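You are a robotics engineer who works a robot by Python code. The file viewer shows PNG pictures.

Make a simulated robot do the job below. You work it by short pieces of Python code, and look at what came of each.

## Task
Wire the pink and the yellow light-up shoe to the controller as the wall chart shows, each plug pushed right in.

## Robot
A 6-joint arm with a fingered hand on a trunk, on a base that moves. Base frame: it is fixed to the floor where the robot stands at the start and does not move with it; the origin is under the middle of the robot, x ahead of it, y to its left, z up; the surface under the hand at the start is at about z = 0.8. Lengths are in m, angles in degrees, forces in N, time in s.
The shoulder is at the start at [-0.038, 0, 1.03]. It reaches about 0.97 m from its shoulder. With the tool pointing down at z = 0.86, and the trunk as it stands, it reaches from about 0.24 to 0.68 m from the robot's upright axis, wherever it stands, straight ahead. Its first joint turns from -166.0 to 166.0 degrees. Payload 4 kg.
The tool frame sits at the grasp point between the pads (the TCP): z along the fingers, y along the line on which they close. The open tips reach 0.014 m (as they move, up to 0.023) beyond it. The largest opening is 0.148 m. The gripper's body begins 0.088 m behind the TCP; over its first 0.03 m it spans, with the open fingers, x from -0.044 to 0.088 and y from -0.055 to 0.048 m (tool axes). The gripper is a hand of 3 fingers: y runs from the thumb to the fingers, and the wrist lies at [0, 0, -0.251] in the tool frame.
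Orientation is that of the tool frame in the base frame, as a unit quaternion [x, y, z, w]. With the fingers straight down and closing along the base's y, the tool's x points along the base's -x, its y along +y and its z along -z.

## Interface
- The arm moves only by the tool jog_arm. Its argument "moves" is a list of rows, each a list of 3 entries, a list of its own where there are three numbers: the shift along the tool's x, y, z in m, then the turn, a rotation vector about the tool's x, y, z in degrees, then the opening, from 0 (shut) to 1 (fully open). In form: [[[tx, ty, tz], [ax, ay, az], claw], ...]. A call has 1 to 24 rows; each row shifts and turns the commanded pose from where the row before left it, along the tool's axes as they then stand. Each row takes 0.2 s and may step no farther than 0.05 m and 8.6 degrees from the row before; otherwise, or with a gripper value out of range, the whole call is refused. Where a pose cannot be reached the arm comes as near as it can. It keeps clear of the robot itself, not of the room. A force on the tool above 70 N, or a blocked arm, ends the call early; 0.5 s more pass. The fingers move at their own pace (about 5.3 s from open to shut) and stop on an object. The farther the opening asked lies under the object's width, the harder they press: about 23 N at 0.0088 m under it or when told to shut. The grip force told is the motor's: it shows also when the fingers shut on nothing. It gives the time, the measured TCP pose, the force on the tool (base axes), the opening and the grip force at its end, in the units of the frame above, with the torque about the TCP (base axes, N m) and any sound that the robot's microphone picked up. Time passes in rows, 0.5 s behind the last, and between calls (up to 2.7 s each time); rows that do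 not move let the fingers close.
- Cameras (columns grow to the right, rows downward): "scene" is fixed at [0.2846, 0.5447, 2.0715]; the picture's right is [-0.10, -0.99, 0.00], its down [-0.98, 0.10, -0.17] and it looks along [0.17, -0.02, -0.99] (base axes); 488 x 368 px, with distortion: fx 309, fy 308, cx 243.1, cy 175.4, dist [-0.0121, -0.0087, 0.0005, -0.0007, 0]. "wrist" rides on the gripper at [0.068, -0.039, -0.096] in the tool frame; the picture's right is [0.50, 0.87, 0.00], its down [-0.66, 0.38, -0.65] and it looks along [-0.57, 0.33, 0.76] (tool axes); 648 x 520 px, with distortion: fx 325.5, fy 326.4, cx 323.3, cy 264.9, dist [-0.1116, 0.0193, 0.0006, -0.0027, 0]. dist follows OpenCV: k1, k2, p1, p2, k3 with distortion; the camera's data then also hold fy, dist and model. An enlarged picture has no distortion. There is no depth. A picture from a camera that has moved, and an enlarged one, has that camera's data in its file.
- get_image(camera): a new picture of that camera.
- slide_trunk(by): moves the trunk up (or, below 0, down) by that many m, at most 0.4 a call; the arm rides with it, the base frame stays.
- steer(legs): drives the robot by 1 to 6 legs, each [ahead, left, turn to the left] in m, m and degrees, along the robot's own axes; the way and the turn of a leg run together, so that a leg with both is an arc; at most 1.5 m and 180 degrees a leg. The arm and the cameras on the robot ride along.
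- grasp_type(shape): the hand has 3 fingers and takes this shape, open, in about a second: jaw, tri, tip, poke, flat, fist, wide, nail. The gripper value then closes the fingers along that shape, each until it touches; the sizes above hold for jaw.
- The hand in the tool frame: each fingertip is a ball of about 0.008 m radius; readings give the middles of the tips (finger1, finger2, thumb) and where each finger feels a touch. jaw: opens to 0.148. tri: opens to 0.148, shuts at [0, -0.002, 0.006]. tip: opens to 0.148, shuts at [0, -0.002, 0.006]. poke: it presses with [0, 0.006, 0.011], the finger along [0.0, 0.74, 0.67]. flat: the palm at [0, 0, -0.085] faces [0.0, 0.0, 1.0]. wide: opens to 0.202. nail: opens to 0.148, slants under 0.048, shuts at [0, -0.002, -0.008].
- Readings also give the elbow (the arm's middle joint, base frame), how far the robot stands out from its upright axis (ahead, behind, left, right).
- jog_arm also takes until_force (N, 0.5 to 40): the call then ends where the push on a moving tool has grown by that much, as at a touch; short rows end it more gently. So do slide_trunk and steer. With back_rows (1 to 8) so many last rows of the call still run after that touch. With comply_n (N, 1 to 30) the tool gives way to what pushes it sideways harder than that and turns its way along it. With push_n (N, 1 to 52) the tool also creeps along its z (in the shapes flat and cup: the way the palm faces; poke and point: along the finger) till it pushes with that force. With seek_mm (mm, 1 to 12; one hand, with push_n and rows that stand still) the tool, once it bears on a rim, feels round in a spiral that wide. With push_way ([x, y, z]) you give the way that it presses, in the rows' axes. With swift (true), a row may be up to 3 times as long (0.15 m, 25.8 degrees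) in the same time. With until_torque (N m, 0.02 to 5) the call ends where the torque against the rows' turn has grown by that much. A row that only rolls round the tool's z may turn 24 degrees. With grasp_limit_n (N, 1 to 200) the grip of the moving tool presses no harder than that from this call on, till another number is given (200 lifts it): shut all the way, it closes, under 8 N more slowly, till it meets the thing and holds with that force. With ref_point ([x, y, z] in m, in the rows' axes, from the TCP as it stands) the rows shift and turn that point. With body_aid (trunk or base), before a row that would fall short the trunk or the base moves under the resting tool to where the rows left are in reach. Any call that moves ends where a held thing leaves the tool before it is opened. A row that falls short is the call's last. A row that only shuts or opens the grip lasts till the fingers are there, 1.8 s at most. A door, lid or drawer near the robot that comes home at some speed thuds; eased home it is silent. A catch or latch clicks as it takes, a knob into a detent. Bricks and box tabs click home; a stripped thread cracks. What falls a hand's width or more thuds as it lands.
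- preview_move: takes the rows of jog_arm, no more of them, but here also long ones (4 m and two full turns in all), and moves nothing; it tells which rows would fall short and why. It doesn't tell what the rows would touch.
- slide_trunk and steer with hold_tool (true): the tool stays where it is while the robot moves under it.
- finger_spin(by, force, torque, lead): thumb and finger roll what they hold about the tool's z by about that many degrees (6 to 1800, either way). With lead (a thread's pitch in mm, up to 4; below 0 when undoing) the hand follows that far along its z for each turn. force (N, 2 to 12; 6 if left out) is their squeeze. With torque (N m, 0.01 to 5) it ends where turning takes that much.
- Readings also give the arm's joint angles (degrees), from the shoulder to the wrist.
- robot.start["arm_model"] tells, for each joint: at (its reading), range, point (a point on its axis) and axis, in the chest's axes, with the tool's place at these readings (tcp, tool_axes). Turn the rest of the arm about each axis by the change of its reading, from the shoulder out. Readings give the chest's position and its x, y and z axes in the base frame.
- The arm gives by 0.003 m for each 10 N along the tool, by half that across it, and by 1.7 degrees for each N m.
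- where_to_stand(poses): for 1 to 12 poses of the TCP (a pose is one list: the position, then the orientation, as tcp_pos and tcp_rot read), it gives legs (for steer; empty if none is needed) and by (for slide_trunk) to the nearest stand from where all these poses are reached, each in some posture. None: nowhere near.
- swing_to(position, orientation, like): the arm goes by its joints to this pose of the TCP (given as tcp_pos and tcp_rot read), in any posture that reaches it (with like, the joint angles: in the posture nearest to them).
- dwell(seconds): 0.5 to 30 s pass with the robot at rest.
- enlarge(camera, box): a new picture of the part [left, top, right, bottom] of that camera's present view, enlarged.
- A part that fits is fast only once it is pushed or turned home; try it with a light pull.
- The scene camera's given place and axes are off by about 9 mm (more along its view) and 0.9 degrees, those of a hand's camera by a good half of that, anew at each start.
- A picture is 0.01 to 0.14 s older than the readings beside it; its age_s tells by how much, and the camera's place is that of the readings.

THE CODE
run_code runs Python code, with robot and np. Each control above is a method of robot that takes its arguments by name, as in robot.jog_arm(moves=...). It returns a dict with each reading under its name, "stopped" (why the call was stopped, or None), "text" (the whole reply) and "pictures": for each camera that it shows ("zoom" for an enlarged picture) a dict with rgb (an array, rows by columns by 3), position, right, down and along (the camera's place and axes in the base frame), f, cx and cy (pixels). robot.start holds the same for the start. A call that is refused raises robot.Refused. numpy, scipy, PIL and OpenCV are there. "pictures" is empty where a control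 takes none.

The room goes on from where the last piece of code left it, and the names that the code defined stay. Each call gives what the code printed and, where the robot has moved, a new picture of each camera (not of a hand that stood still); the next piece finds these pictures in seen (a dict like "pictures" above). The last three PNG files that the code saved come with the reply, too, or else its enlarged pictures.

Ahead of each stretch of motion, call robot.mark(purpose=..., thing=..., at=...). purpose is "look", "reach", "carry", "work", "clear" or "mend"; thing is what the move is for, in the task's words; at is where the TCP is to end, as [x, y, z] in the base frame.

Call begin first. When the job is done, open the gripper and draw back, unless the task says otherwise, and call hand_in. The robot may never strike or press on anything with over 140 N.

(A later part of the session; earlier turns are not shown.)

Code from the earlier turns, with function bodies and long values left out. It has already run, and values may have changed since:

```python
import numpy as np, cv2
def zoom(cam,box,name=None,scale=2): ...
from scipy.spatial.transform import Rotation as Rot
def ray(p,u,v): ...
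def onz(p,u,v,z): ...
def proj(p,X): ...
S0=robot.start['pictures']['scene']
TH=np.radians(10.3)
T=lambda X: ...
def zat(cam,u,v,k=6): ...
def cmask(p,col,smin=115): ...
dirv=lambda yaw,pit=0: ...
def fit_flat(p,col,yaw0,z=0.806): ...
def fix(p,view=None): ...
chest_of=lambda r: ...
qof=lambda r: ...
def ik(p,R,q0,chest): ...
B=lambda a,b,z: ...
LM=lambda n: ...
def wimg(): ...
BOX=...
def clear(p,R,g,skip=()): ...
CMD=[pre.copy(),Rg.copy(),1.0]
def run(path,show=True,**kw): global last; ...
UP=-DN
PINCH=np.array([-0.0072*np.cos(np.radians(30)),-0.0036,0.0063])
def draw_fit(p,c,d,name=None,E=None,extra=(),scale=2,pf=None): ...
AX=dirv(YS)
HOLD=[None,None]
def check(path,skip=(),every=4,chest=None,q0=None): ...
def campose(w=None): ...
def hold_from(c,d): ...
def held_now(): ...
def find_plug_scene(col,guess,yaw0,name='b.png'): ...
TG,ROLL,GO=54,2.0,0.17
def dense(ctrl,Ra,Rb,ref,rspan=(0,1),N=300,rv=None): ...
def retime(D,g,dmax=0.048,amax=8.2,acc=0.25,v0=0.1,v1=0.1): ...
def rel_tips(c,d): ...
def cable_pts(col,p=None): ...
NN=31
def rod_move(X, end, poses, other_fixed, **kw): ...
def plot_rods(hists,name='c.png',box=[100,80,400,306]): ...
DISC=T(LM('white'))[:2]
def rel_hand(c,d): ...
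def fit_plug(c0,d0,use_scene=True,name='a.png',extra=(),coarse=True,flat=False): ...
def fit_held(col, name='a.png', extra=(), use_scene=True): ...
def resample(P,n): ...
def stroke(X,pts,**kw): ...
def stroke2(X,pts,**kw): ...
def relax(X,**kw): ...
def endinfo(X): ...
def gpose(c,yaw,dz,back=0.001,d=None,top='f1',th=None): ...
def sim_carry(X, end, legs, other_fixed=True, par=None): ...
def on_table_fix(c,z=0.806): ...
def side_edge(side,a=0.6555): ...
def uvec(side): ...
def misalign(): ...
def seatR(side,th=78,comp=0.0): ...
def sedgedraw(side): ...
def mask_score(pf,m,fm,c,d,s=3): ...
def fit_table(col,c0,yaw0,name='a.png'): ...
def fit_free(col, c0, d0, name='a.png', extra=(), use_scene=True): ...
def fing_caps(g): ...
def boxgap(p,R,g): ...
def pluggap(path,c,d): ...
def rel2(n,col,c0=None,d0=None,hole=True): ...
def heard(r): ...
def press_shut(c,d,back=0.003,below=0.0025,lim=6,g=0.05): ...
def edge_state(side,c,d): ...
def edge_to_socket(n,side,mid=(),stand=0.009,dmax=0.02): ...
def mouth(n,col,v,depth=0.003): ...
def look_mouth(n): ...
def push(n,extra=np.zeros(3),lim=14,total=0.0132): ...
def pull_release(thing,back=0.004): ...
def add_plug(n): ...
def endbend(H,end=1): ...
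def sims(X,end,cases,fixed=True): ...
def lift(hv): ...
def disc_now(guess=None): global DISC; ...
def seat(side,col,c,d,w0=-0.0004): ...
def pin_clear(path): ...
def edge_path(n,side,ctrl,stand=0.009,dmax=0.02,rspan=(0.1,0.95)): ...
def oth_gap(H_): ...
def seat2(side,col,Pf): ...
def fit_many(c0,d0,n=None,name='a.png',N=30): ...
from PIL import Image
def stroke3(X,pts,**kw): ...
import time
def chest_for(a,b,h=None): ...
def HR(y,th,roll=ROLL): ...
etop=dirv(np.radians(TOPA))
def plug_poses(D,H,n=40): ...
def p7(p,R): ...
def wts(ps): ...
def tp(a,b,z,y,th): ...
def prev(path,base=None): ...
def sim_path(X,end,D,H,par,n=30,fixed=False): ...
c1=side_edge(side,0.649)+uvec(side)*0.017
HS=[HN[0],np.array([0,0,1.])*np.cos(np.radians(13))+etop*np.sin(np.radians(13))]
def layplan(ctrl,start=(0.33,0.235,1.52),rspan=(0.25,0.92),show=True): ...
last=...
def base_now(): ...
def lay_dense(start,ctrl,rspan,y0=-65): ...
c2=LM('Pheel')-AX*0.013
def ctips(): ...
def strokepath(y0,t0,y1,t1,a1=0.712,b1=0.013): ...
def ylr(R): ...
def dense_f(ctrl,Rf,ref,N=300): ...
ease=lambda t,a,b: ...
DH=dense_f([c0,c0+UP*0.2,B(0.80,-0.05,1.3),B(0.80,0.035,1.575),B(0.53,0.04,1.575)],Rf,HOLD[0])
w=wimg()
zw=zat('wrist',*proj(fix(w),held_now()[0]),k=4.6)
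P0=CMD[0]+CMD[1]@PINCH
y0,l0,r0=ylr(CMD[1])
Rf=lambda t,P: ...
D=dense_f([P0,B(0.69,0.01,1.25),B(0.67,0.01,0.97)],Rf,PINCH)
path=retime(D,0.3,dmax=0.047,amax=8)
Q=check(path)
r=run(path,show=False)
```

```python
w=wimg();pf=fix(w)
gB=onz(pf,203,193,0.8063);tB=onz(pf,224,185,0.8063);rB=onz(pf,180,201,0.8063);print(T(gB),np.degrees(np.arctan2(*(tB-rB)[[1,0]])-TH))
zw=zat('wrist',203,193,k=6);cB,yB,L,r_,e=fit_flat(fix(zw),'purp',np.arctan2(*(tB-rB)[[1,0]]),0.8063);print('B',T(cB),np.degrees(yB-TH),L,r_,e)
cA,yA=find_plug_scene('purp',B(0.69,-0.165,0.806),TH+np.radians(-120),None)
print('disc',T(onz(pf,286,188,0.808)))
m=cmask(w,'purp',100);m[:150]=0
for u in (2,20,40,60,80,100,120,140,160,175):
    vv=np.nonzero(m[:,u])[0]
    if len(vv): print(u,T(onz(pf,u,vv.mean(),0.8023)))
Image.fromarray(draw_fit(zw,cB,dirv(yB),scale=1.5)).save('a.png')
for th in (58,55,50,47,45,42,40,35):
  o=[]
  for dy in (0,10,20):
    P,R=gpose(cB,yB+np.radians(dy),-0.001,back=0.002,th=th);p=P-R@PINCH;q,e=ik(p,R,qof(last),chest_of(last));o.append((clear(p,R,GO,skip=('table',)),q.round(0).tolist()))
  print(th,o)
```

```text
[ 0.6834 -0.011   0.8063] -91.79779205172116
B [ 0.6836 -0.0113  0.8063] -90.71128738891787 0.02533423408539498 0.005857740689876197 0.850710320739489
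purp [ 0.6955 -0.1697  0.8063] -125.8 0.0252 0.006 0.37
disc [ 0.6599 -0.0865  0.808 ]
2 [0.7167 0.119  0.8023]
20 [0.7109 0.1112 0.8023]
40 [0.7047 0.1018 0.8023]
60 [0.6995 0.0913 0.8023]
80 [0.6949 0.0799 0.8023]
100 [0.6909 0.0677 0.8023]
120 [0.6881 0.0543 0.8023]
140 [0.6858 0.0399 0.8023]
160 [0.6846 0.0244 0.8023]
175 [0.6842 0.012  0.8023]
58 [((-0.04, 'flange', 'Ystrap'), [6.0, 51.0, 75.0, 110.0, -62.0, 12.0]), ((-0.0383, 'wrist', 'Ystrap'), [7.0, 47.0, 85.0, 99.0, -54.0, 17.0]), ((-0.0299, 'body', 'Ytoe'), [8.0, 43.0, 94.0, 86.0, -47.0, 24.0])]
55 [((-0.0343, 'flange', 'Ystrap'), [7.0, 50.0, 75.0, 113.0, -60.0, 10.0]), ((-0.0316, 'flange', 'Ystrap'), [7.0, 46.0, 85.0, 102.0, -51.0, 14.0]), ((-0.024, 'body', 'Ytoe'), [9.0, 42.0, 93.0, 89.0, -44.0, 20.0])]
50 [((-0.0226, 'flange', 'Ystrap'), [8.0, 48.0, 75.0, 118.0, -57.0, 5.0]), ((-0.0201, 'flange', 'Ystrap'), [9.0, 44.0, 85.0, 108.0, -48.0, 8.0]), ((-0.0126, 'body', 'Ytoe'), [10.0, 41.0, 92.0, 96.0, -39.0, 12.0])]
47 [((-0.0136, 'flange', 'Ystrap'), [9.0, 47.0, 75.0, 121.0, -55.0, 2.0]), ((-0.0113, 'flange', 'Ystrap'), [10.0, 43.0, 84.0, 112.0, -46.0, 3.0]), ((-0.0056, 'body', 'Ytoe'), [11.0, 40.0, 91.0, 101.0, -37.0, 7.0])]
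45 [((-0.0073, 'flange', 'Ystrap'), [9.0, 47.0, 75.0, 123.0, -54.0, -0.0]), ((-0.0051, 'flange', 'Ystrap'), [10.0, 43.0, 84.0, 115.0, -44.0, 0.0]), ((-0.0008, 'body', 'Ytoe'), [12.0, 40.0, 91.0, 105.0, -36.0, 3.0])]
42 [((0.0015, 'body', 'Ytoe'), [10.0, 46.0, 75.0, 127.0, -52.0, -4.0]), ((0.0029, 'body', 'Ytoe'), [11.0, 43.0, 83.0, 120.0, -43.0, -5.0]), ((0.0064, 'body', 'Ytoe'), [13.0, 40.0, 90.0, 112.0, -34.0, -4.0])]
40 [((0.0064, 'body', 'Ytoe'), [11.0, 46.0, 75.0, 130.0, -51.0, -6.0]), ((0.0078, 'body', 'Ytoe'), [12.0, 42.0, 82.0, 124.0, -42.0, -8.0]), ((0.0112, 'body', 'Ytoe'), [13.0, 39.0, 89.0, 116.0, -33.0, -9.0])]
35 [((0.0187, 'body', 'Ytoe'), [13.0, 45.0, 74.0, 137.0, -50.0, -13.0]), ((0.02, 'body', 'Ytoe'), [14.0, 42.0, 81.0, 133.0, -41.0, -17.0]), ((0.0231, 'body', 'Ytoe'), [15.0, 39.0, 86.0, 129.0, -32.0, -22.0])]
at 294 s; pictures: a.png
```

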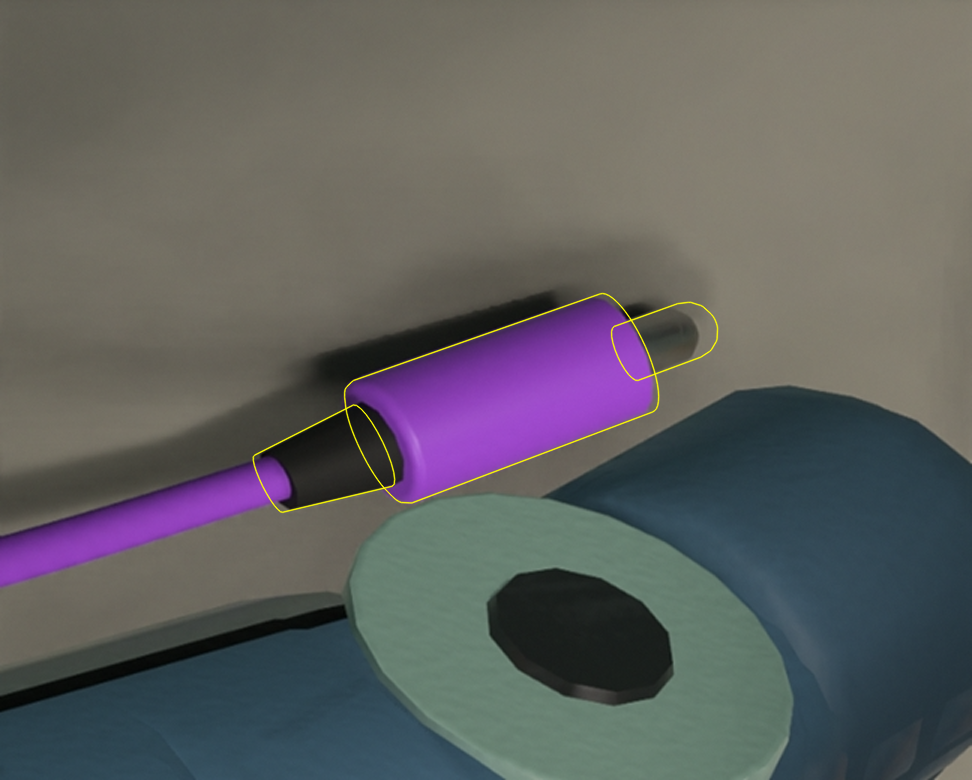

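```python
sc=fix(S0);pz=zoom('scene',[260,70,400,175]);pzf=fix(pz)
# height of the cord at the plinth corner: scene rays (earlier picture) against wrist rays
m=cmask(w,'purp',100);m[:150]=0
WR=[ray(pf,u,np.nonzero(m[:,u])[0].mean()) for u in range(1,176) if m[:,u].any()]
for uv in ((308.05,127.5),(300.5,125.6)):
    o0,d0=ray(sc,uv[0]-0.5,uv[1]-0.5);best=[]
    for o1,d1 in WR:
        t=np.linalg.lstsq(np.stack([d0,-d1],1),o1-o0,rcond=None)[0];best.append((np.linalg.norm(o0+d0*t[0]-o1-d1*t[1]),T(o1+d1*t[1]).tolist()))
    print(min(best))
c,d=fit_plug(cB+UP*0.001,dirv(yB,-0.1),use_scene=False)
pts=[T(cB+dirv(yB)*0.023),T(cB),[0.6842,0.012,0.806],[0.688,0.054,0.806],[0.705,0.09,0.806],[0.73,0.115,0.806]]
for uv in ((200,353),(165,305),(178,243),(235,201),(300,196),(365,193),(470,235),(550,271),(630,296),(700,318),(733,328)):
    o,dd=ray(pzf,uv[0]/2,uv[1]/2);X=T(onz(pzf,uv[0]/2,uv[1]/2,0.804))
    if X[0]>0.831: X=T(o+dd*(0.831-T(o)[0])/T(dd)[0])
    pts.append(X)
print(np.array(pts).round(3))
XF=resample(pts[::-1],NN)
GP=cable_pts('green');BP=cable_pts('blue');RP=cable_pts('red');print(len(GP),len(BP),len(RP))
```

```text
(np.float64(0.0001365437145481173), [0.6999228937921176, 0.08314962194850795, 0.8353203872678958])
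(np.float64(0.00015495502073137164), [0.716723712553674, 0.11151135052838362, 0.8364665641541332])
wrist: c [ 0.6839 -0.0103  0.8083] yaw -92.1 pitch -11.8 tip [ 0.6831 -0.0328  0.8036] inl 172
[[ 0.683 -0.034  0.806]
 [ 0.684 -0.011  0.806]
 [ 0.684  0.012  0.806]
 [ 0.688  0.054  0.806]
 [ 0.705  0.09   0.806]
 [ 0.73   0.115  0.806]
 [ 0.764  0.14   0.804]
 [ 0.8    0.151  0.804]
 [ 0.831  0.135  0.821]
 [ 0.831  0.106  0.865]
 [ 0.831  0.059  0.843]
 [ 0.831  0.01   0.816]
 [ 0.79  -0.05   0.804]
 [ 0.752 -0.091  0.804]
 [ 0.722 -0.134  0.804]
 [ 0.696 -0.172  0.804]
 [ 0.683 -0.189  0.804]]
length 0.7
246 2468 599
at 294 s; pictures: a.png
```

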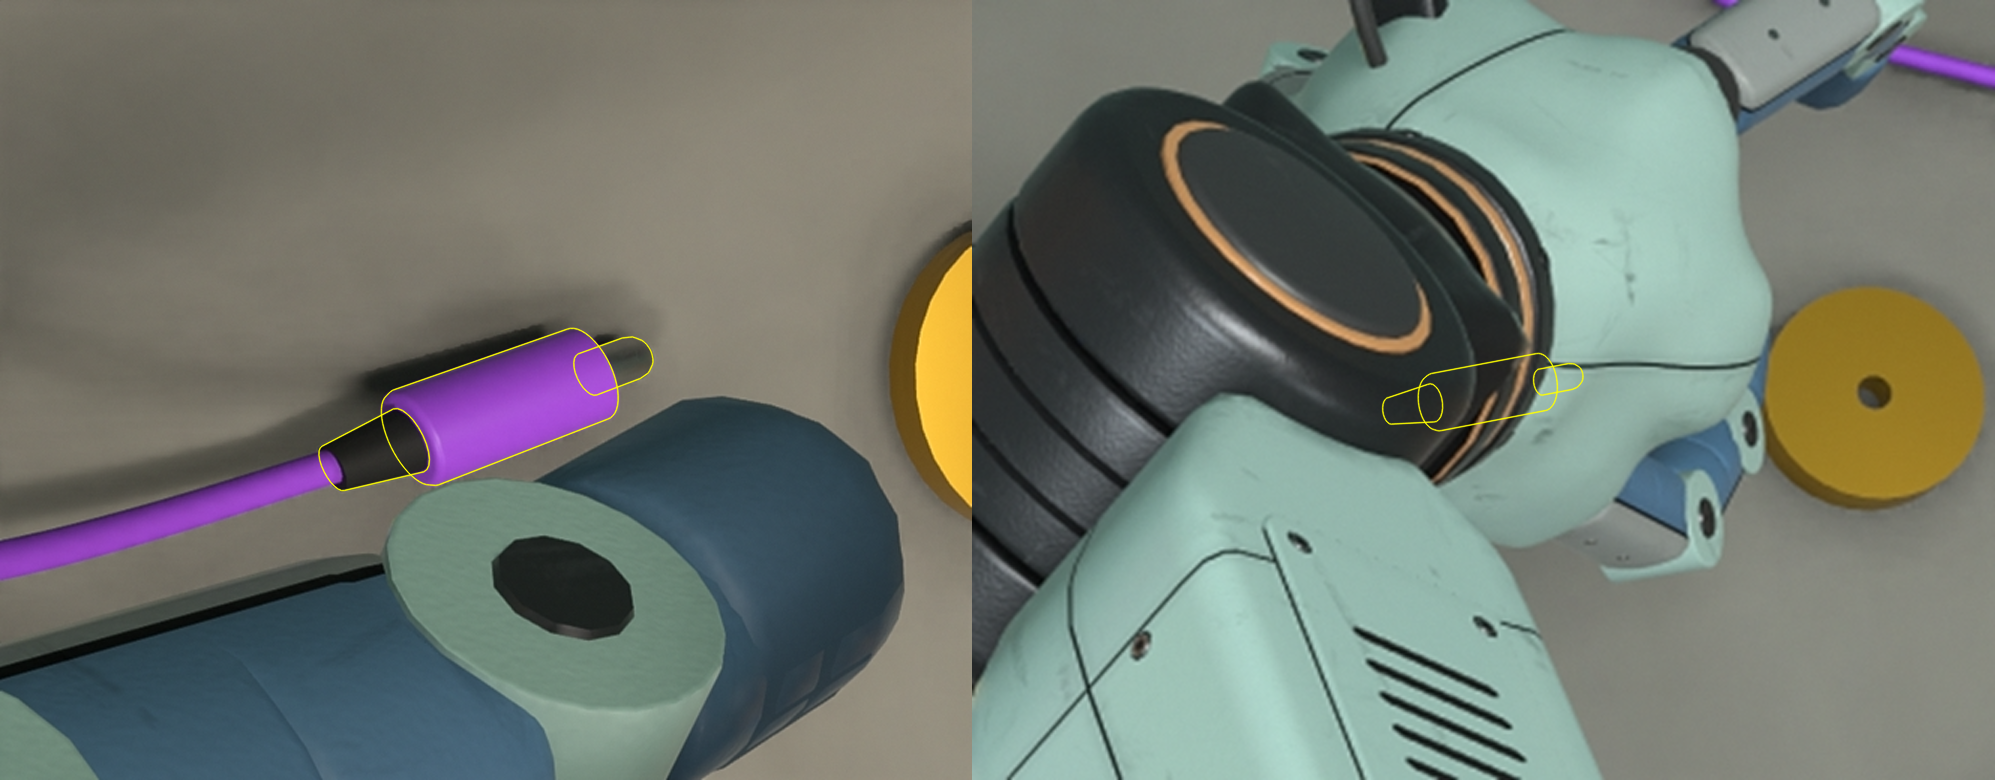

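```python
cB,dB=c.copy(),d.copy()
pts2=[T(cB+dB*0.023),T(cB),T(cB-dB*0.023),[0.689,0.05,0.825],[0.70,0.083,0.835],[0.717,0.1115,0.84],[0.755,0.147,0.838],[0.79,0.158,0.838],[0.825,0.14,0.84],[0.830,0.10,0.845]]+pts[10:]
XF=resample(pts2[::-1],NN)
PAR3=[dict(ell=0.07,mu=0.12),dict(ell=0.07,mu=0.3),dict(ell=0.07,mu=0.6)]
p0=zoom('scene',[130,140,310,250])
sel=lambda P:P[(P[:,0]<0.58)&(P[:,0]>0.3)&(P[:,1]>0.12)]
GP,BP,RP=[sel(cable_pts(k,p0)) for k in ('green','blue','red')];OC=np.vstack([GP,BP,RP])[:,:2]
for b in np.arange(0.16,0.72,0.04):
    s=np.abs(OC[:,1]-b)<0.005;print('%.2f:%.3f'%(b,OC[s,0].min() if s.any() else 0),end=' ')
print()
from scipy.spatial import cKDTree
KD=cKDTree(OC)
def gaps(X):
    Y=np.concatenate([X[:-1]+(X[1:]-X[:-1])*t for t in (0,.33,.66)]);lo=Y[Y[:,2]<0.815];mid=Y[Y[:,2]<0.905]
    f=lambda P,c,r:(np.linalg.norm(P[:,:2]-c,axis=1).min()-r) if len(P) else 1
    return np.array([f(mid,(0.537,-0.04),0.024),f(lo,(0.661,-0.088),0.024),KD.query(lo[:,:2])[0].min()-0.004 if len(lo) else 1,f(lo,DISC,0.017),X[:,0].min()-0.257])
def spline_path(K,N=300):
    # K: rows a,b,z,yaw,lean,roll
    from scipy.interpolate import CubicSpline,PchipInterpolator
    K=np.array(K,float);s=np.r_[0,np.cumsum(np.linalg.norm(np.diff(K[:,:3],axis=0),axis=1))];t=np.linspace(0,s[-1],N)
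    return np.c_[CubicSpline(s,K[:,:2],bc_type='natural')(t),PchipInterpolator(s,K[:,2:])(t)]
def dense_k(K,ref,N=300): return [(B(*x[:3])-HR(*x[3:])@ref,HR(*x[3:])) for x in spline_path(K,N)]
ph=np.radians(40);HB=[PINCH.copy(),np.array([0,0,1.])*np.cos(ph)+etop*np.sin(ph)]
fe=lambda X:endinfo(X[::-1])
def try_drag(K,X0,H,pars=PAR3,show=True,n=40):
    D=dense_k(K,H[0]);out=[]
    for par in pars:
        H1=sim_path(X0,1,D,H,par,n)
        D2=dense([c1,c1+uvec(1)*0.028,B(0.55,0.70,0.94),B(0.56,0.87,0.87),c2],seatR(1,76,0),HR(0,77,0),HS[0],rspan=(0.1,0.95))
        H2=sim_path(H1[-1],1,D2,HS,par,10);G=np.array([gaps(X) for X in H1]);G2=np.array([gaps(X) for X in H2])
        print(par['mu'],'seat',fe(H1[-1]),'heel',fe(H2[-1]),'gaps heel,brown,leads,white,edge',(G.min(0)*1000).round(),G.argmin(0),(G2.min(0)*1000).round(),'plug-lead %.3f'%KD.query(H2[-1][1,:2])[0]);out.append((H1,H2))
    if show: plot_rods([(out[1][0][::4],(255,0,255)),(out[1][1][-1:],(255,255,0)),(out[-1][1][-1:],(255,128,0)),(out[0][1][-1:],(0,255,255))])
    return D,out
K=[list(T(cB))+[-92,37,2],[0.675,-0.005,0.85,-90,40,2],[0.58,0.045,0.91,-80,55,0],[0.44,0.02,0.91,-60,62,0],[0.32,0.04,0.90,-35,62,0],[0.295,0.25,0.90,0,62,0],[0.30,0.55,0.90,20,62,0],[0.35,0.75,0.90,15,62,-10],[0.49,0.74,0.925,0,62,-35],list(T(c1+uvec(1)*0.012-AX*0.05))+[0,62,-43],list(T(c1))+[0,62,-43]]
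t0=time.time();D,out=try_drag(K,XF,HB);print(time.time()-t0)
```

```text
length 0.676
0.16:0.511 0.20:0.469 0.24:0.434 0.28:0.406 0.32:0.396 0.36:0.402 0.40:0.413 0.44:0.385 0.48:0.382 0.52:0.390 0.56:0.419 0.60:0.442 0.64:0.481 0.68:0.513 
0.12 seat (array([0.408, 0.222]), -70) heel (array([0.413, 0.338]), -99) gaps heel,brown,leads,white,edge [  1. -19.  -4. -13. -12.] [16 11 40 39 14] [246. 355.  -4.   7. 100.] plug-lead 0.013
0.3 seat (array([0.433, 0.208]), -70) heel (array([0.436, 0.321]), -99) gaps heel,brown,leads,white,edge [  1. -21.  -4.  -9.  -9.] [17 13 40 39 15] [222. 328.  -4.  16. 116.] plug-lead 0.035
0.6 seat (array([0.449, 0.195]), -70) heel (array([0.452, 0.31 ]), -98) gaps heel,brown,leads,white,edge [  5. -18.  -4. -11.  -6.] [18 15 36 38 15] [205. 308.  -4.  24. 129.] plug-lead 0.048
32.68119812011719
at 294 s; pictures: c.png
```

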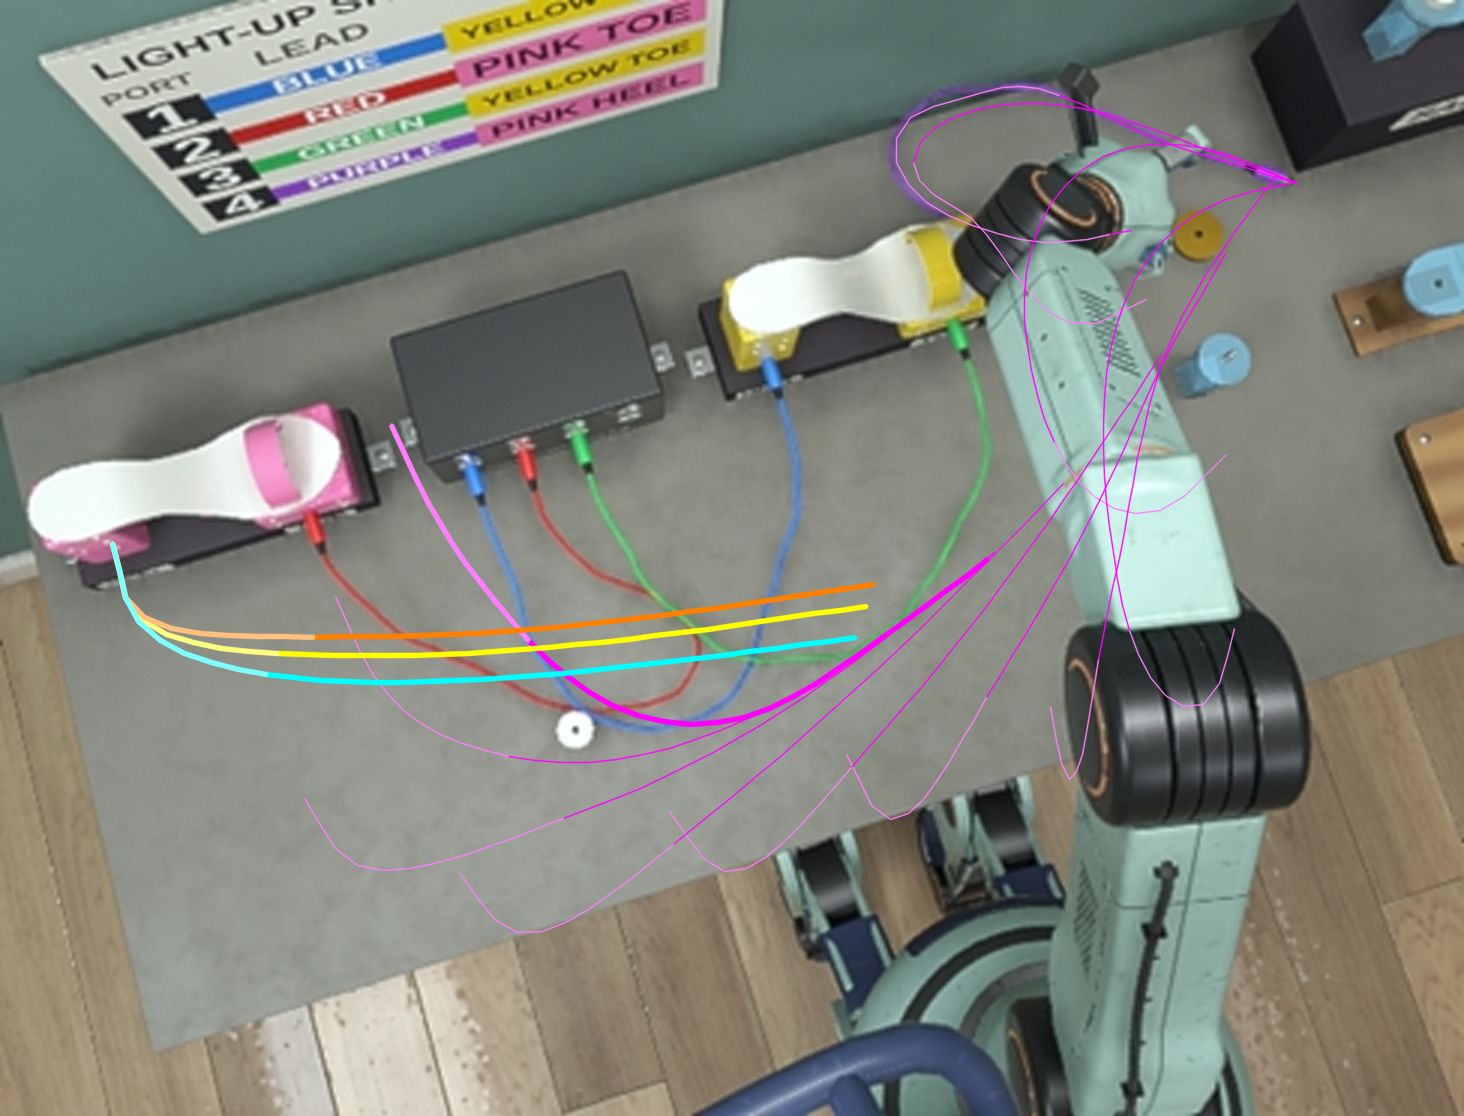

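```python
cR=side_edge(-1,0.649)+uvec(-1)*0.017
def leg1(K,pars=PAR3,show=True,n=24):
    D=dense_k(K,HB[0]);out=[]
    for par in pars:
        H1=rod_move(XF,1,plug_poses(D,HB,n),False,**par);G=np.array([gaps(X) for X in H1])
        print(par['mu'],'A',fe(H1[-1]),'gaps heel,brown',(G.min(0)*1000).round()[:2],G.argmin(0)[:2],'brown end %.0f'%(G[-1,1]*1000));out.append(H1)
    if show: plot_rods([(out[1][::4],(255,0,255)),(out[-1][-1:],(255,128,0)),(out[0][-1:],(0,255,255))],box=[190,70,390,220])
    return D,out
endR=[list(T(cR+uvec(-1)*0.014-AX*0.04))+[0,62,47],list(T(cR))+[0,62,47]]
for mid in ([[0.67,0.07,0.99,-70,55,0],[0.64,0.22,1.03,-40,65,15],[0.60,0.35,0.98,-10,65,35]],
            [[0.70,0.05,1.02,-70,65,0],[0.72,0.22,1.14,-40,80,15],[0.66,0.38,1.05,-10,70,35]],
            [[0.70,0.07,1.0,-70,55,0],[0.72,0.22,1.05,-40,65,15],[0.68,0.38,1.01,-10,65,35]]):
    K=[list(T(cB))+[-92,37,2],[0.684,-0.005,0.87,-90,38,2]]+mid+endR
    D,out=leg1(K)
```

```text
0.12 A (array([ 0.677, -0.117]), -76) gaps heel,brown [ 92. -16.] [24 24] brown end -16
0.3 A (array([ 0.687, -0.138]), -79) gaps heel,brown [103.  -8.] [24 24] brown end -8
0.6 A (array([ 0.692, -0.163]), -94) gaps heel,brown [115.   8.] [24 24] brown end 8
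0.12 A (array([ 0.709, -0.07 ]), -96) gaps heel,brown [123.  21.] [ 0 13] brown end 22
0.3 A (array([ 0.706, -0.096]), -97) gaps heel,brown [123.  21.] [ 0 16] brown end 21
0.6 A (array([ 0.702, -0.111]), -96) gaps heel,brown [123.  19.] [ 0 18] brown end 20
0.12 A (array([ 0.682, -0.125]), -79) gaps heel,brown [100. -10.] [24 24] brown end -10
0.3 A (array([ 0.691, -0.134]), -80) gaps heel,brown [108.  -3.] [24 23] brown end -3
0.6 A (array([ 0.695, -0.155]), -85) gaps heel,brown [111.   2.] [24 24] brown end 2
at 294 s; pictures: c.png
```

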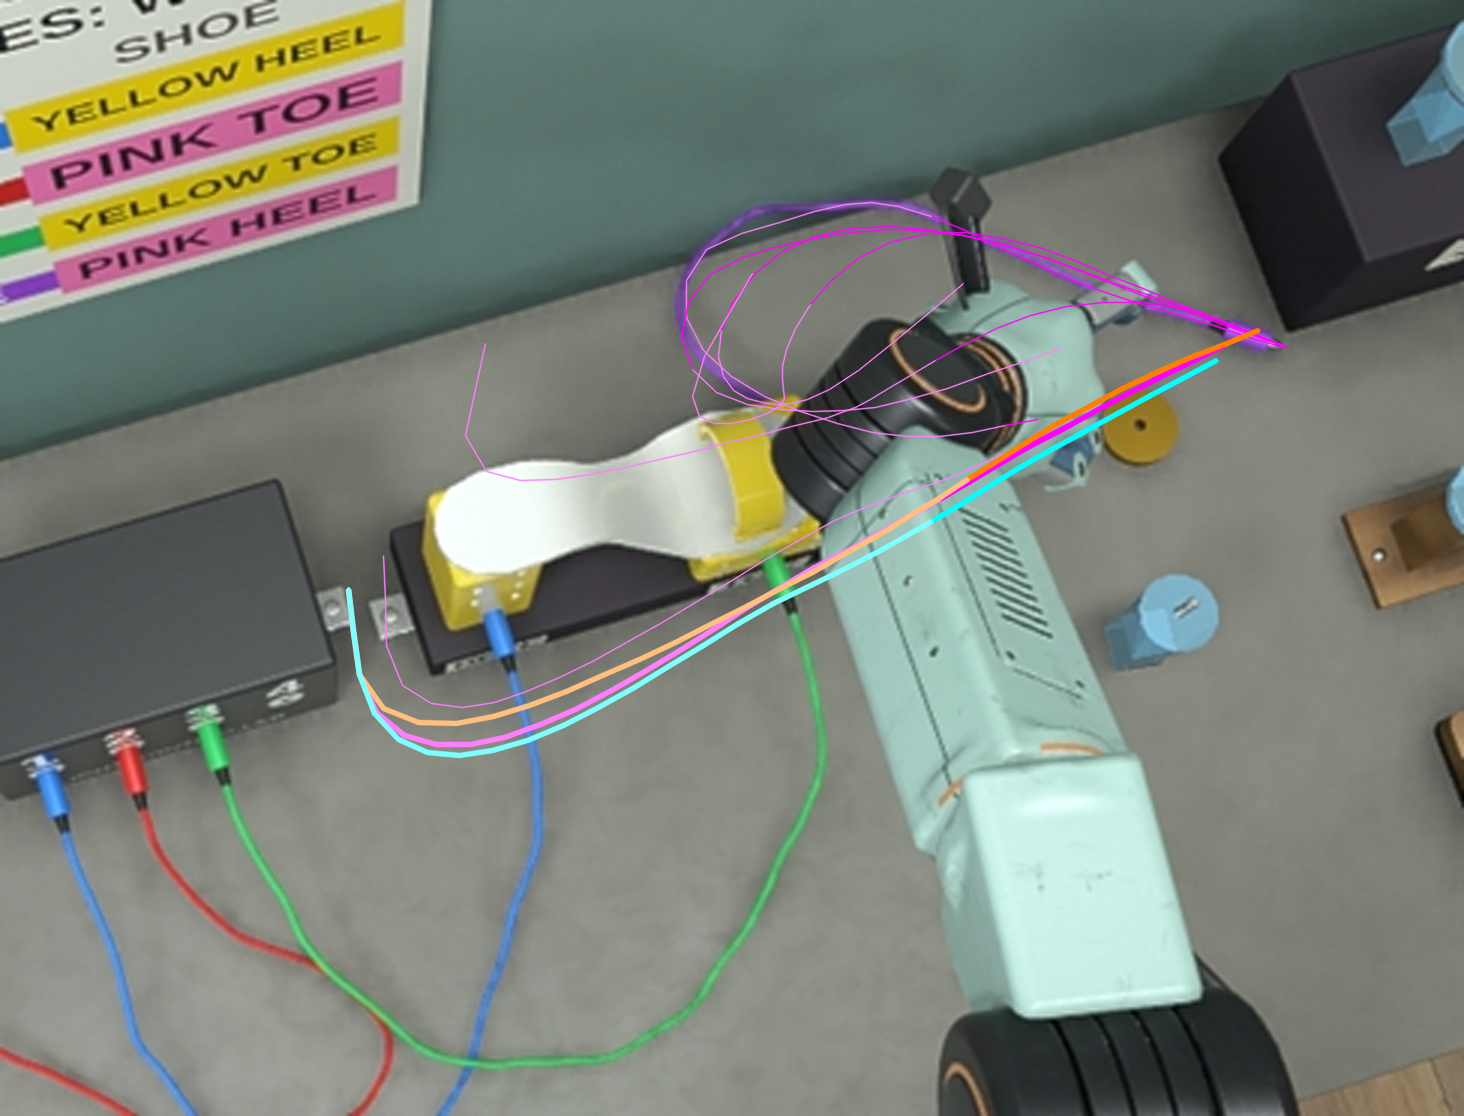

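```python
CB={}
for nm,tr in dict(gY=[(0.57,0.163),(0.535,0.167),(0.505,0.175)],bY=[(0.585,0.322),(0.55,0.324),(0.52,0.332)],g3=[(0.57,0.49),(0.535,0.487),(0.505,0.48)],r2=[(0.57,0.536),(0.535,0.525),(0.505,0.505)],b1=[(0.57,0.583),(0.535,0.58),(0.505,0.58)],rP=[(0.57,0.715),(0.535,0.70),(0.505,0.68)]).items():
    for i,((a,b),z) in enumerate(zip(tr,(0.848,0.834,0.816))): CB[nm+str(i)]=([a-0.02,b-0.009,0.78],[a+0.02,b+0.009,z])
def simD(X,end,D,H,par,n,fixed):
    BOX.update(CB)
    try: return rod_move(X,end,plug_poses(D,H,n),fixed,**par)
    finally:
        for k in CB: BOX.pop(k)
endR=[list(T(cR+uvec(-1)*0.022-AX*0.018+UP*0.004))+[0,71,45],list(T(cR))+[0,70,47]]
K=[list(T(cB))+[-92,37,2],[0.684,-0.005,0.87,-90,39,2],[0.705,0.04,1.03,-75,68,0],[0.735,0.22,1.17,-45,90,5],[0.675,0.385,1.07,-12,80,28]]+endR
D=dense_k(K,HB[0]);path=retime(D,0.05,dmax=0.03,amax=6);Q=check(path,skip=('table',),q0=np.array([12,45,74,134,-50,-10.]));print(Q[::3].round(0));print([clear(*x,skip=('table',))[0] for x in path])
c4=LM('p4')-AX*0.013;D2=dense([cR,cR+uvec(-1)*0.012,B(0.585,0.40,0.92),B(0.585,0.446,0.855),c4-AX*0.02,c4],seatR(-1,76,0),HR(0,77,0),HS[0],rspan=(0.1,0.8))
p2=retime(D2,0.0,dmax=0.02,amax=6);Q2=check(p2,q0=Q[-1]);print(Q2[:,2].round(0));print(prev(path[::3]+p2[::2]))
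SY=[]
for par in PAR3:
    H1=simD(XF,1,D,HB,par,24,False);H2=simD(H1[-1],1,D2,HS,par,8,False);G=np.array([gaps(X) for X in H1+H2]);SY.append(H1+H2)
    print(par['mu'],'A',fe(H1[-1]),fe(H2[-1]),'gaps heel,brown',(G.min(0)*1000).round()[:2])
plot_rods([(SY[1][::4],(255,0,255)),(SY[2][-1:],(255,128,0)),(SY[0][-1:],(0,255,255))],box=[190,70,390,220])
```

```text
rows 34 step 0.030 6.0 ikerr 0.0 margin [139.  73.   6.  29.  46.  64.] min|J5| 50 max dq 11 end [-11.  24. 135.  -5. -66. 108.] clear (0.0126, 'tip1', 'ctrl') at row 33
[[ 12.  45.  74. 134. -50. -10.]
 [ 12.  43.  74. 135. -53. -12.]
 [  9.  35.  77. 127. -58. -12.]
 [  3.  30.  83. 108. -63.  -4.]
 [ -3.  25.  89.  92. -67.   2.]
 [ -9.  20.  95.  79. -69.   8.]
 [-16.  16. 100.  70. -69.  14.]
 [-22.  12. 109.  63. -64.  26.]
 [-25.   9. 119.  51. -57.  47.]
 [-21.   7. 133.  28. -54.  76.]
 [-11.  15. 141.  -1. -64. 102.]
 [-10.  24. 136.  -5. -66. 108.]]
[0.017, 0.0231, 0.0279, 0.0421, 0.0539, 0.0601, 0.0603, 0.0601, 0.0606, 0.0617, 0.0634, 0.0661, 0.0699, 0.0748, 0.0757, 0.0802, 0.0829, 0.0836, 0.0809, 0.0842, 0.0901, 0.0974, 0.106, 0.1164, 0.1119, 0.0954, 0.0794, 0.0583, 0.0417, 0.0274, 0.0211, 0.0149, 0.0138, 0.0126]
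rows 14 step 0.015 6.0 ikerr 0.0 margin [134.  81.   6. 134.  35.  64.] min|J5| 66 max dq 8 end [-29.  37. 132.  29. -78.  54.] clear (0.0018, 'tip0', 'ctrl') at row 13
[135. 136. 137. 138. 140. 140. 141. 140. 140. 139. 138. 135. 133. 132. 132.]
every row is in reach
fingertips at the last pose, as now bent (base frame): [[0.537, 0.55, 0.889], [0.532, 0.522, 0.845], [0.522, 0.573, 0.845]]
0.12 A (array([ 0.704, -0.08 ]), -98) (array([ 0.714, -0.016]), -98) gaps heel,brown [123.  17.]
0.3 A (array([ 0.704, -0.095]), -95) (array([ 0.712, -0.035]), -97) gaps heel,brown [123.  20.]
0.6 A (array([ 0.696, -0.133]), -86) (array([ 0.694, -0.121]), -74) gaps heel,brown [101.  -1.]
at 294 s; pictures: scene, wrist, c.png
```

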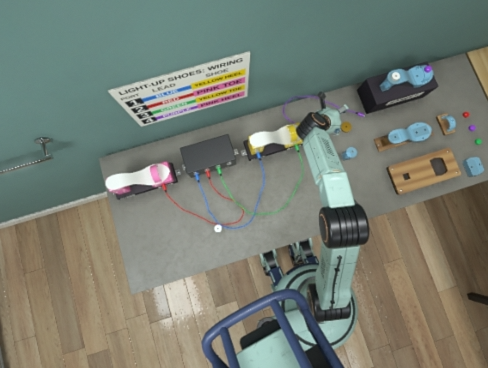

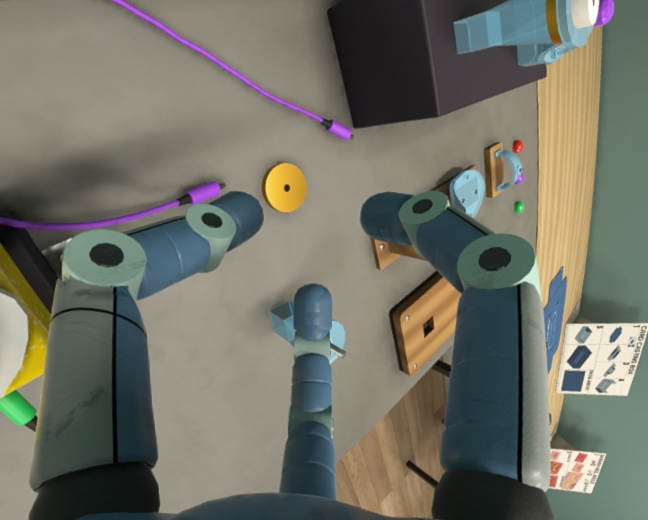

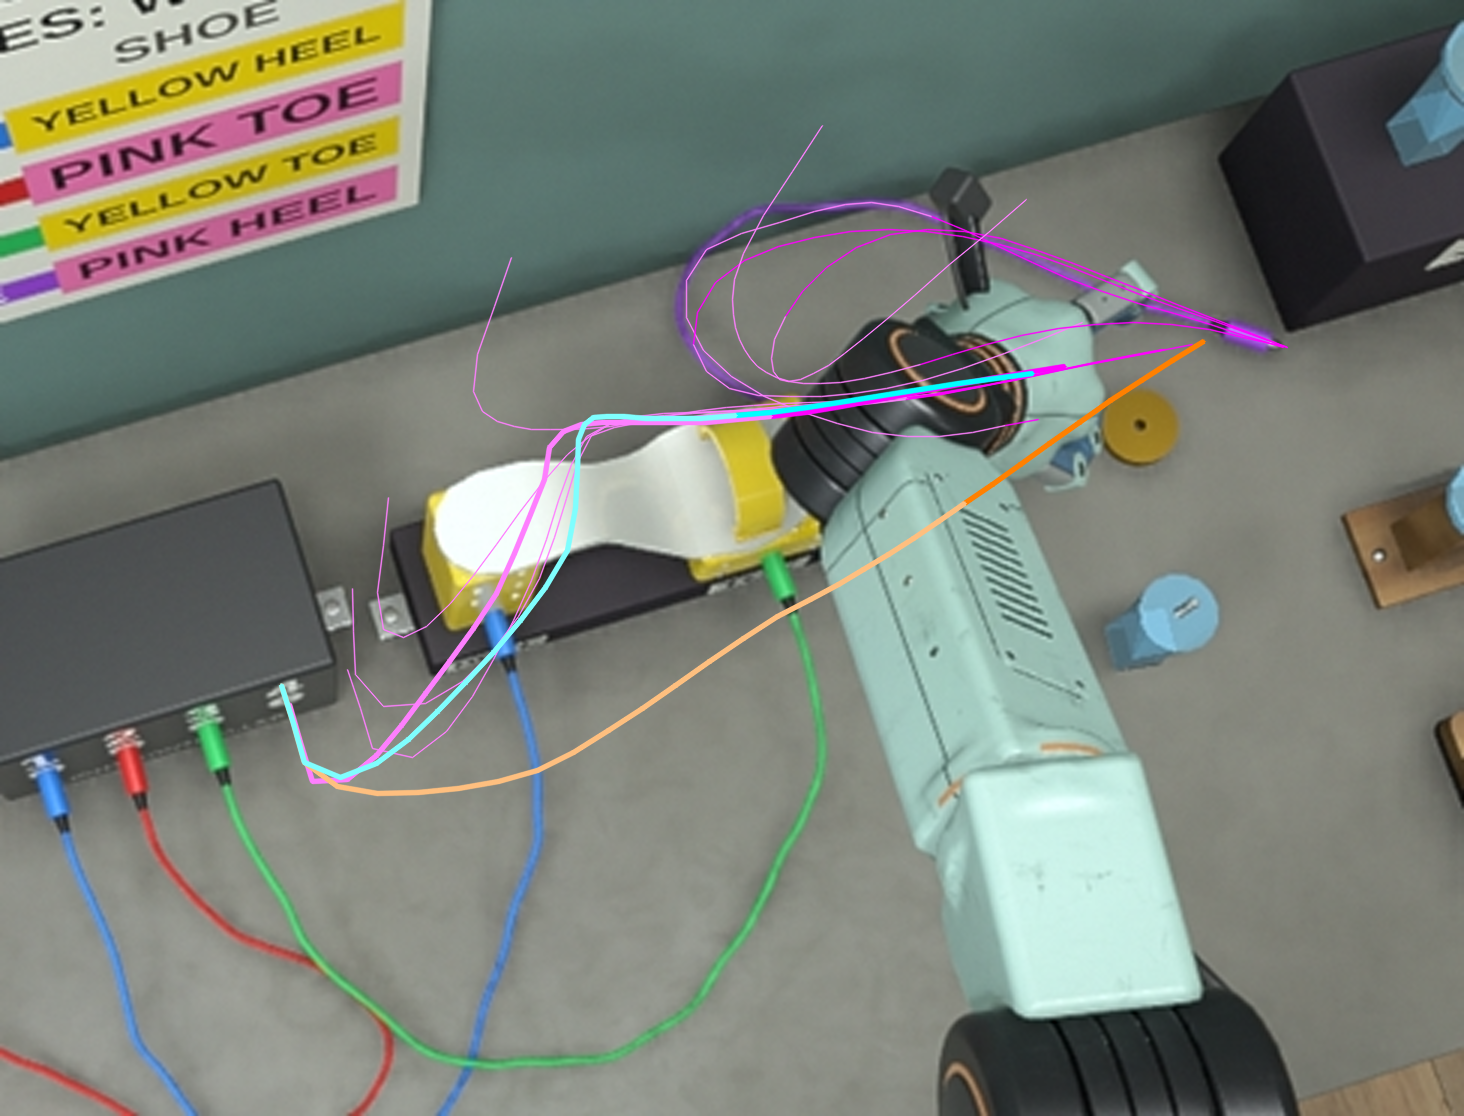

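```python
yB=np.arctan2(dB[1],dB[0])
P,R=gpose(cB,yB+np.radians(1),0.014,back=0.003,th=37);P0=CMD[0]+CMD[1]@PINCH
D=dense([P0,P+UP*0.08,P],CMD[1],R,PINCH,(0.0,0.85))
path=retime(D,GO,dmax=0.035,amax=6);Q=check(path,skip=('table',));print([clear(*x,skip=('table',))[0] for x in path],'down',clear(path[-1][0]-UP*0.015,R,GO,skip=('table',)))
assert min(clear(*x,skip=('table',))[0] for x in path)>0.015
robot.mark(purpose='mend',thing='purple plug, picked up again',at=[float(v) for v in path[-1][0]-UP*0.016])
r=run(path,show=False);print(r['grip_width'])
c,d=fit_plug(cB,dB,use_scene=False);rel_tips(c,d);print(ctips())
```

```text
rows 9 step 0.028 5.9 ikerr 0.0 margin [152.  74.  57.  28.  62. 149.] min|J5| 45 max dq 4 end [ 12.  44.  74. 135. -52. -11.] clear (0.0214, 'palm', 'Ytoe') at row 8
[0.091, 0.0874, 0.0766, 0.0648, 0.056, 0.0398, 0.0274, 0.0223, 0.0214] down (0.0123, 'body', 'Ytoe')
stopped: None | T [ 0.683  -0.0112  0.8311] err mm [-0.6 -1.9 -0.6] deg [-0.15 -0.19  0.15] F [ 0.3 -1.  -0.3]
0.026
wrist: c [ 0.6849 -0.0113  0.8085] yaw -92.2 pitch -11.8 tip [ 0.6841 -0.0338  0.8038] inl 248
tips rel plug mm (fwd,left,up) [array([14.1, -2.8, 34.1]), array([ -5.5, -17.8,  11.2]), array([-6. , 16.3, 11.2])]
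touch rel plug []
[[ 0.6813 -0.032   0.8391]
 [ 0.6673 -0.0076  0.8206]
 [ 0.7014 -0.0084  0.8208]]
at 296 s; pictures: scene, wrist, a.png
```

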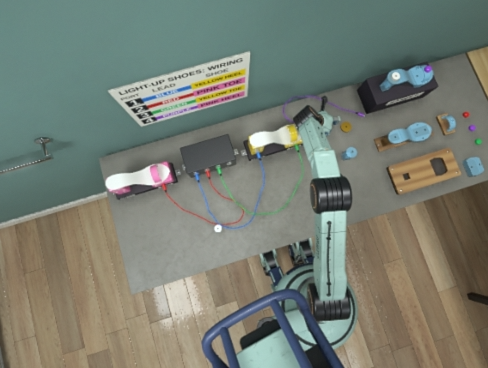

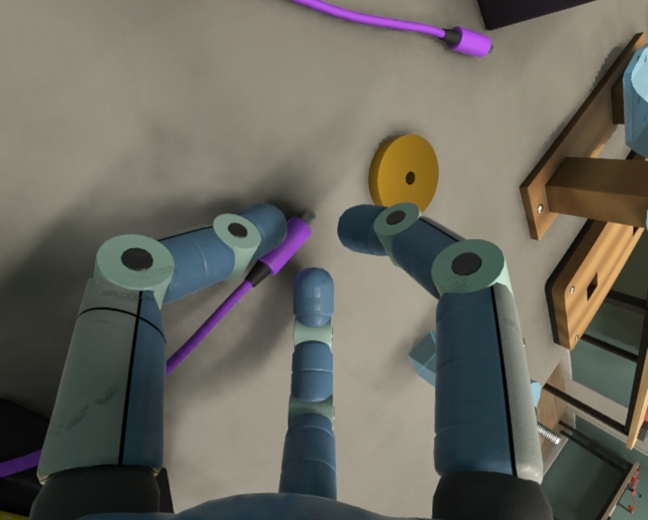

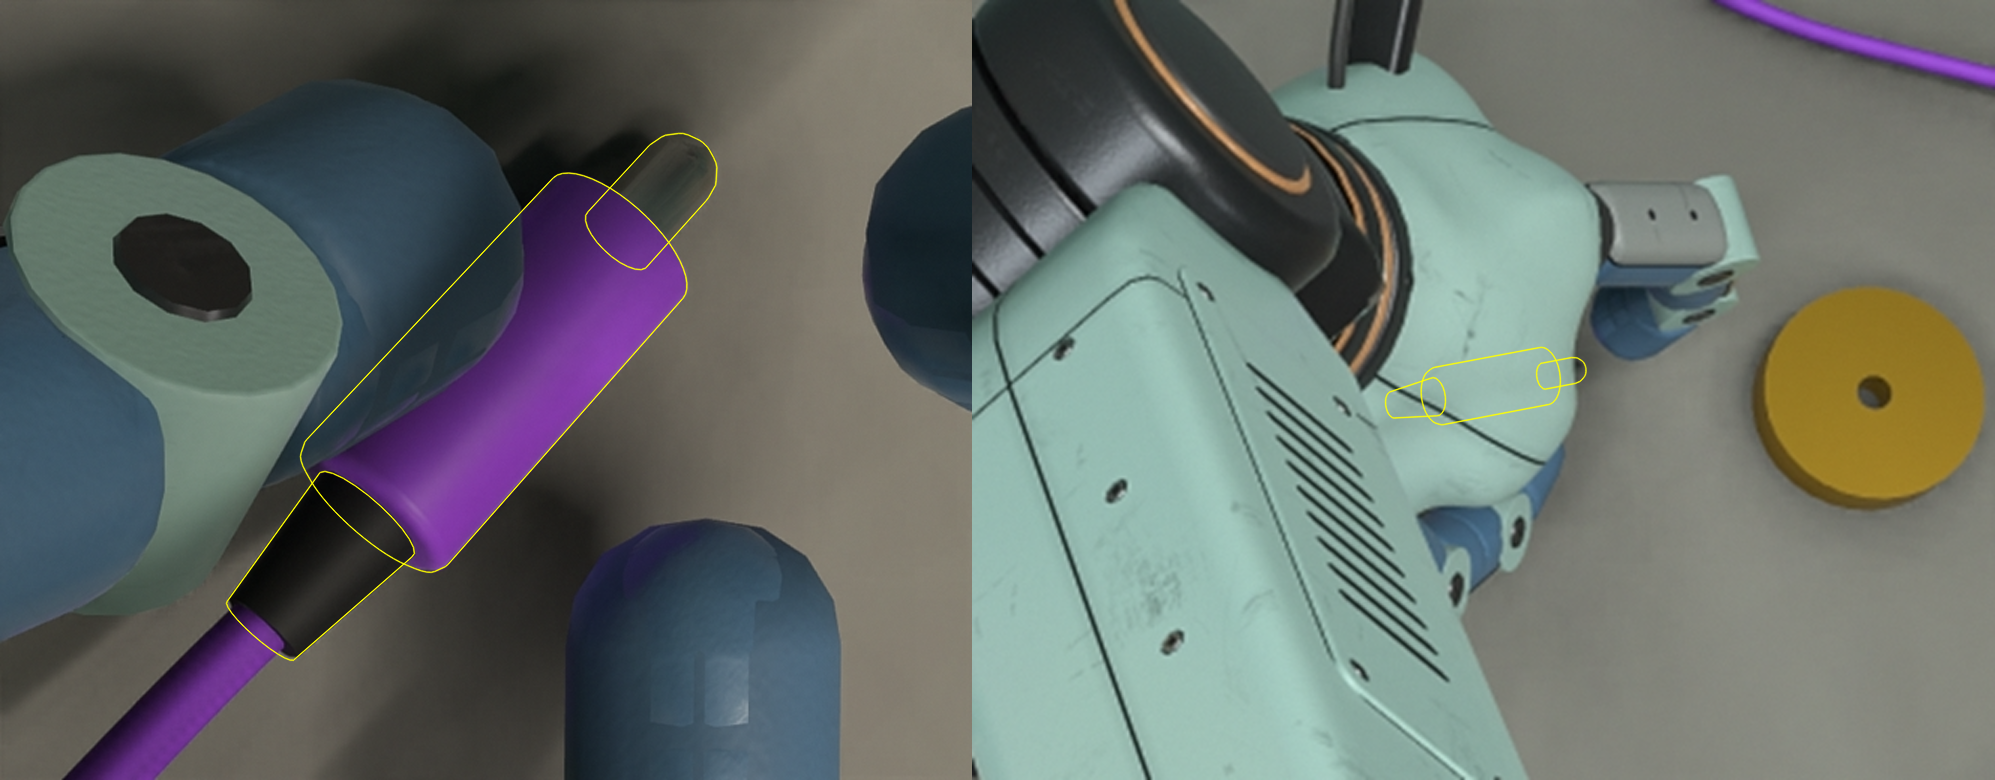

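```python
def press_shut2(c,d,back,zt,lim=6,g=0.05,yoff=0.0):
    pc,Rc=campose();dh=np.r_[d[:2],0];dh/=np.linalg.norm(dh)
    dy=np.arctan2(dh[1],dh[0])-TH-np.radians(ylr(Rc)[0]-yoff);dy=(dy+np.pi)%(2*np.pi)-np.pi
    tgt=c-dh*back;tgt[2]=zt;v=tgt-(pc+Rc@PINCH);print('move',T(v),'turn %.1f'%np.degrees(dy))
    hv=np.r_[v[:2],0];w_=np.cumsum([.17,.27,.26,.19,.11]);hw=np.cumsum([.6,.35,.05,0,0]);P0=CMD[0]+CMD[1]@PINCH;path=[]
    for a,b in zip(hw,w_):
        R=Rot.from_euler('z',dy*a).as_matrix()@CMD[1];path.append((P0+hv*a+UP*v[2]*b-R@PINCH,R,CMD[2]))
    path+=[path[-1]]+[(path[-1][0],path[-1][1],g)]*5
    r=run(path,show=False,grasp_limit_n=lim)
    print(r['grip_width'],r['finger_force'],T(r['mean force']),r['fingertips'],ctips())
press_shut2(c,d,0.0028,0.8060,lim=5,yoff=1.0)
c,d=fit_plug(c,d,use_scene=False);rel_hand(c,d);hold_from(c,d)
```

```text
move [ 0.001   0.0027 -0.0163] turn -0.3
stopped: None | T [ 0.685  -0.0087  0.8172] err mm [ 0.4 -2.1  1.8] deg [-0.17 -0.2  -0.12] F [1.7 0.7 3.2]
0.014 5.5 [1.3953 0.5189 4.96  ] [[0.0084, 0.0054, 0.0028], [-0.0113, 0.0082, 0.0044], [-0.0006, -0.013, 0.0044]] [[ 0.6856 -0.018   0.8212]
 [ 0.6741 -0.0062  0.81  ]
 [ 0.6978 -0.0057  0.8102]]
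wrist: c [ 0.6862 -0.011   0.8092] yaw -90.3 pitch -13.1 tip [ 0.6861 -0.0334  0.804 ] inl 157
tips [array([ 4. ,  0.1, 13.3]), array([ -4.8, -12.2,   0.3]), array([-5.5, 11.5, -0.9])] touch [array([ 7.9, -0.7,  4.8]), array([-4. , -5.9,  0.9]), array([-2.7,  7.6, -4.5])] tcp [-4.5  0.6  7.4] lean 50.4
at 299 s; pictures: scene, wrist, a.png
```

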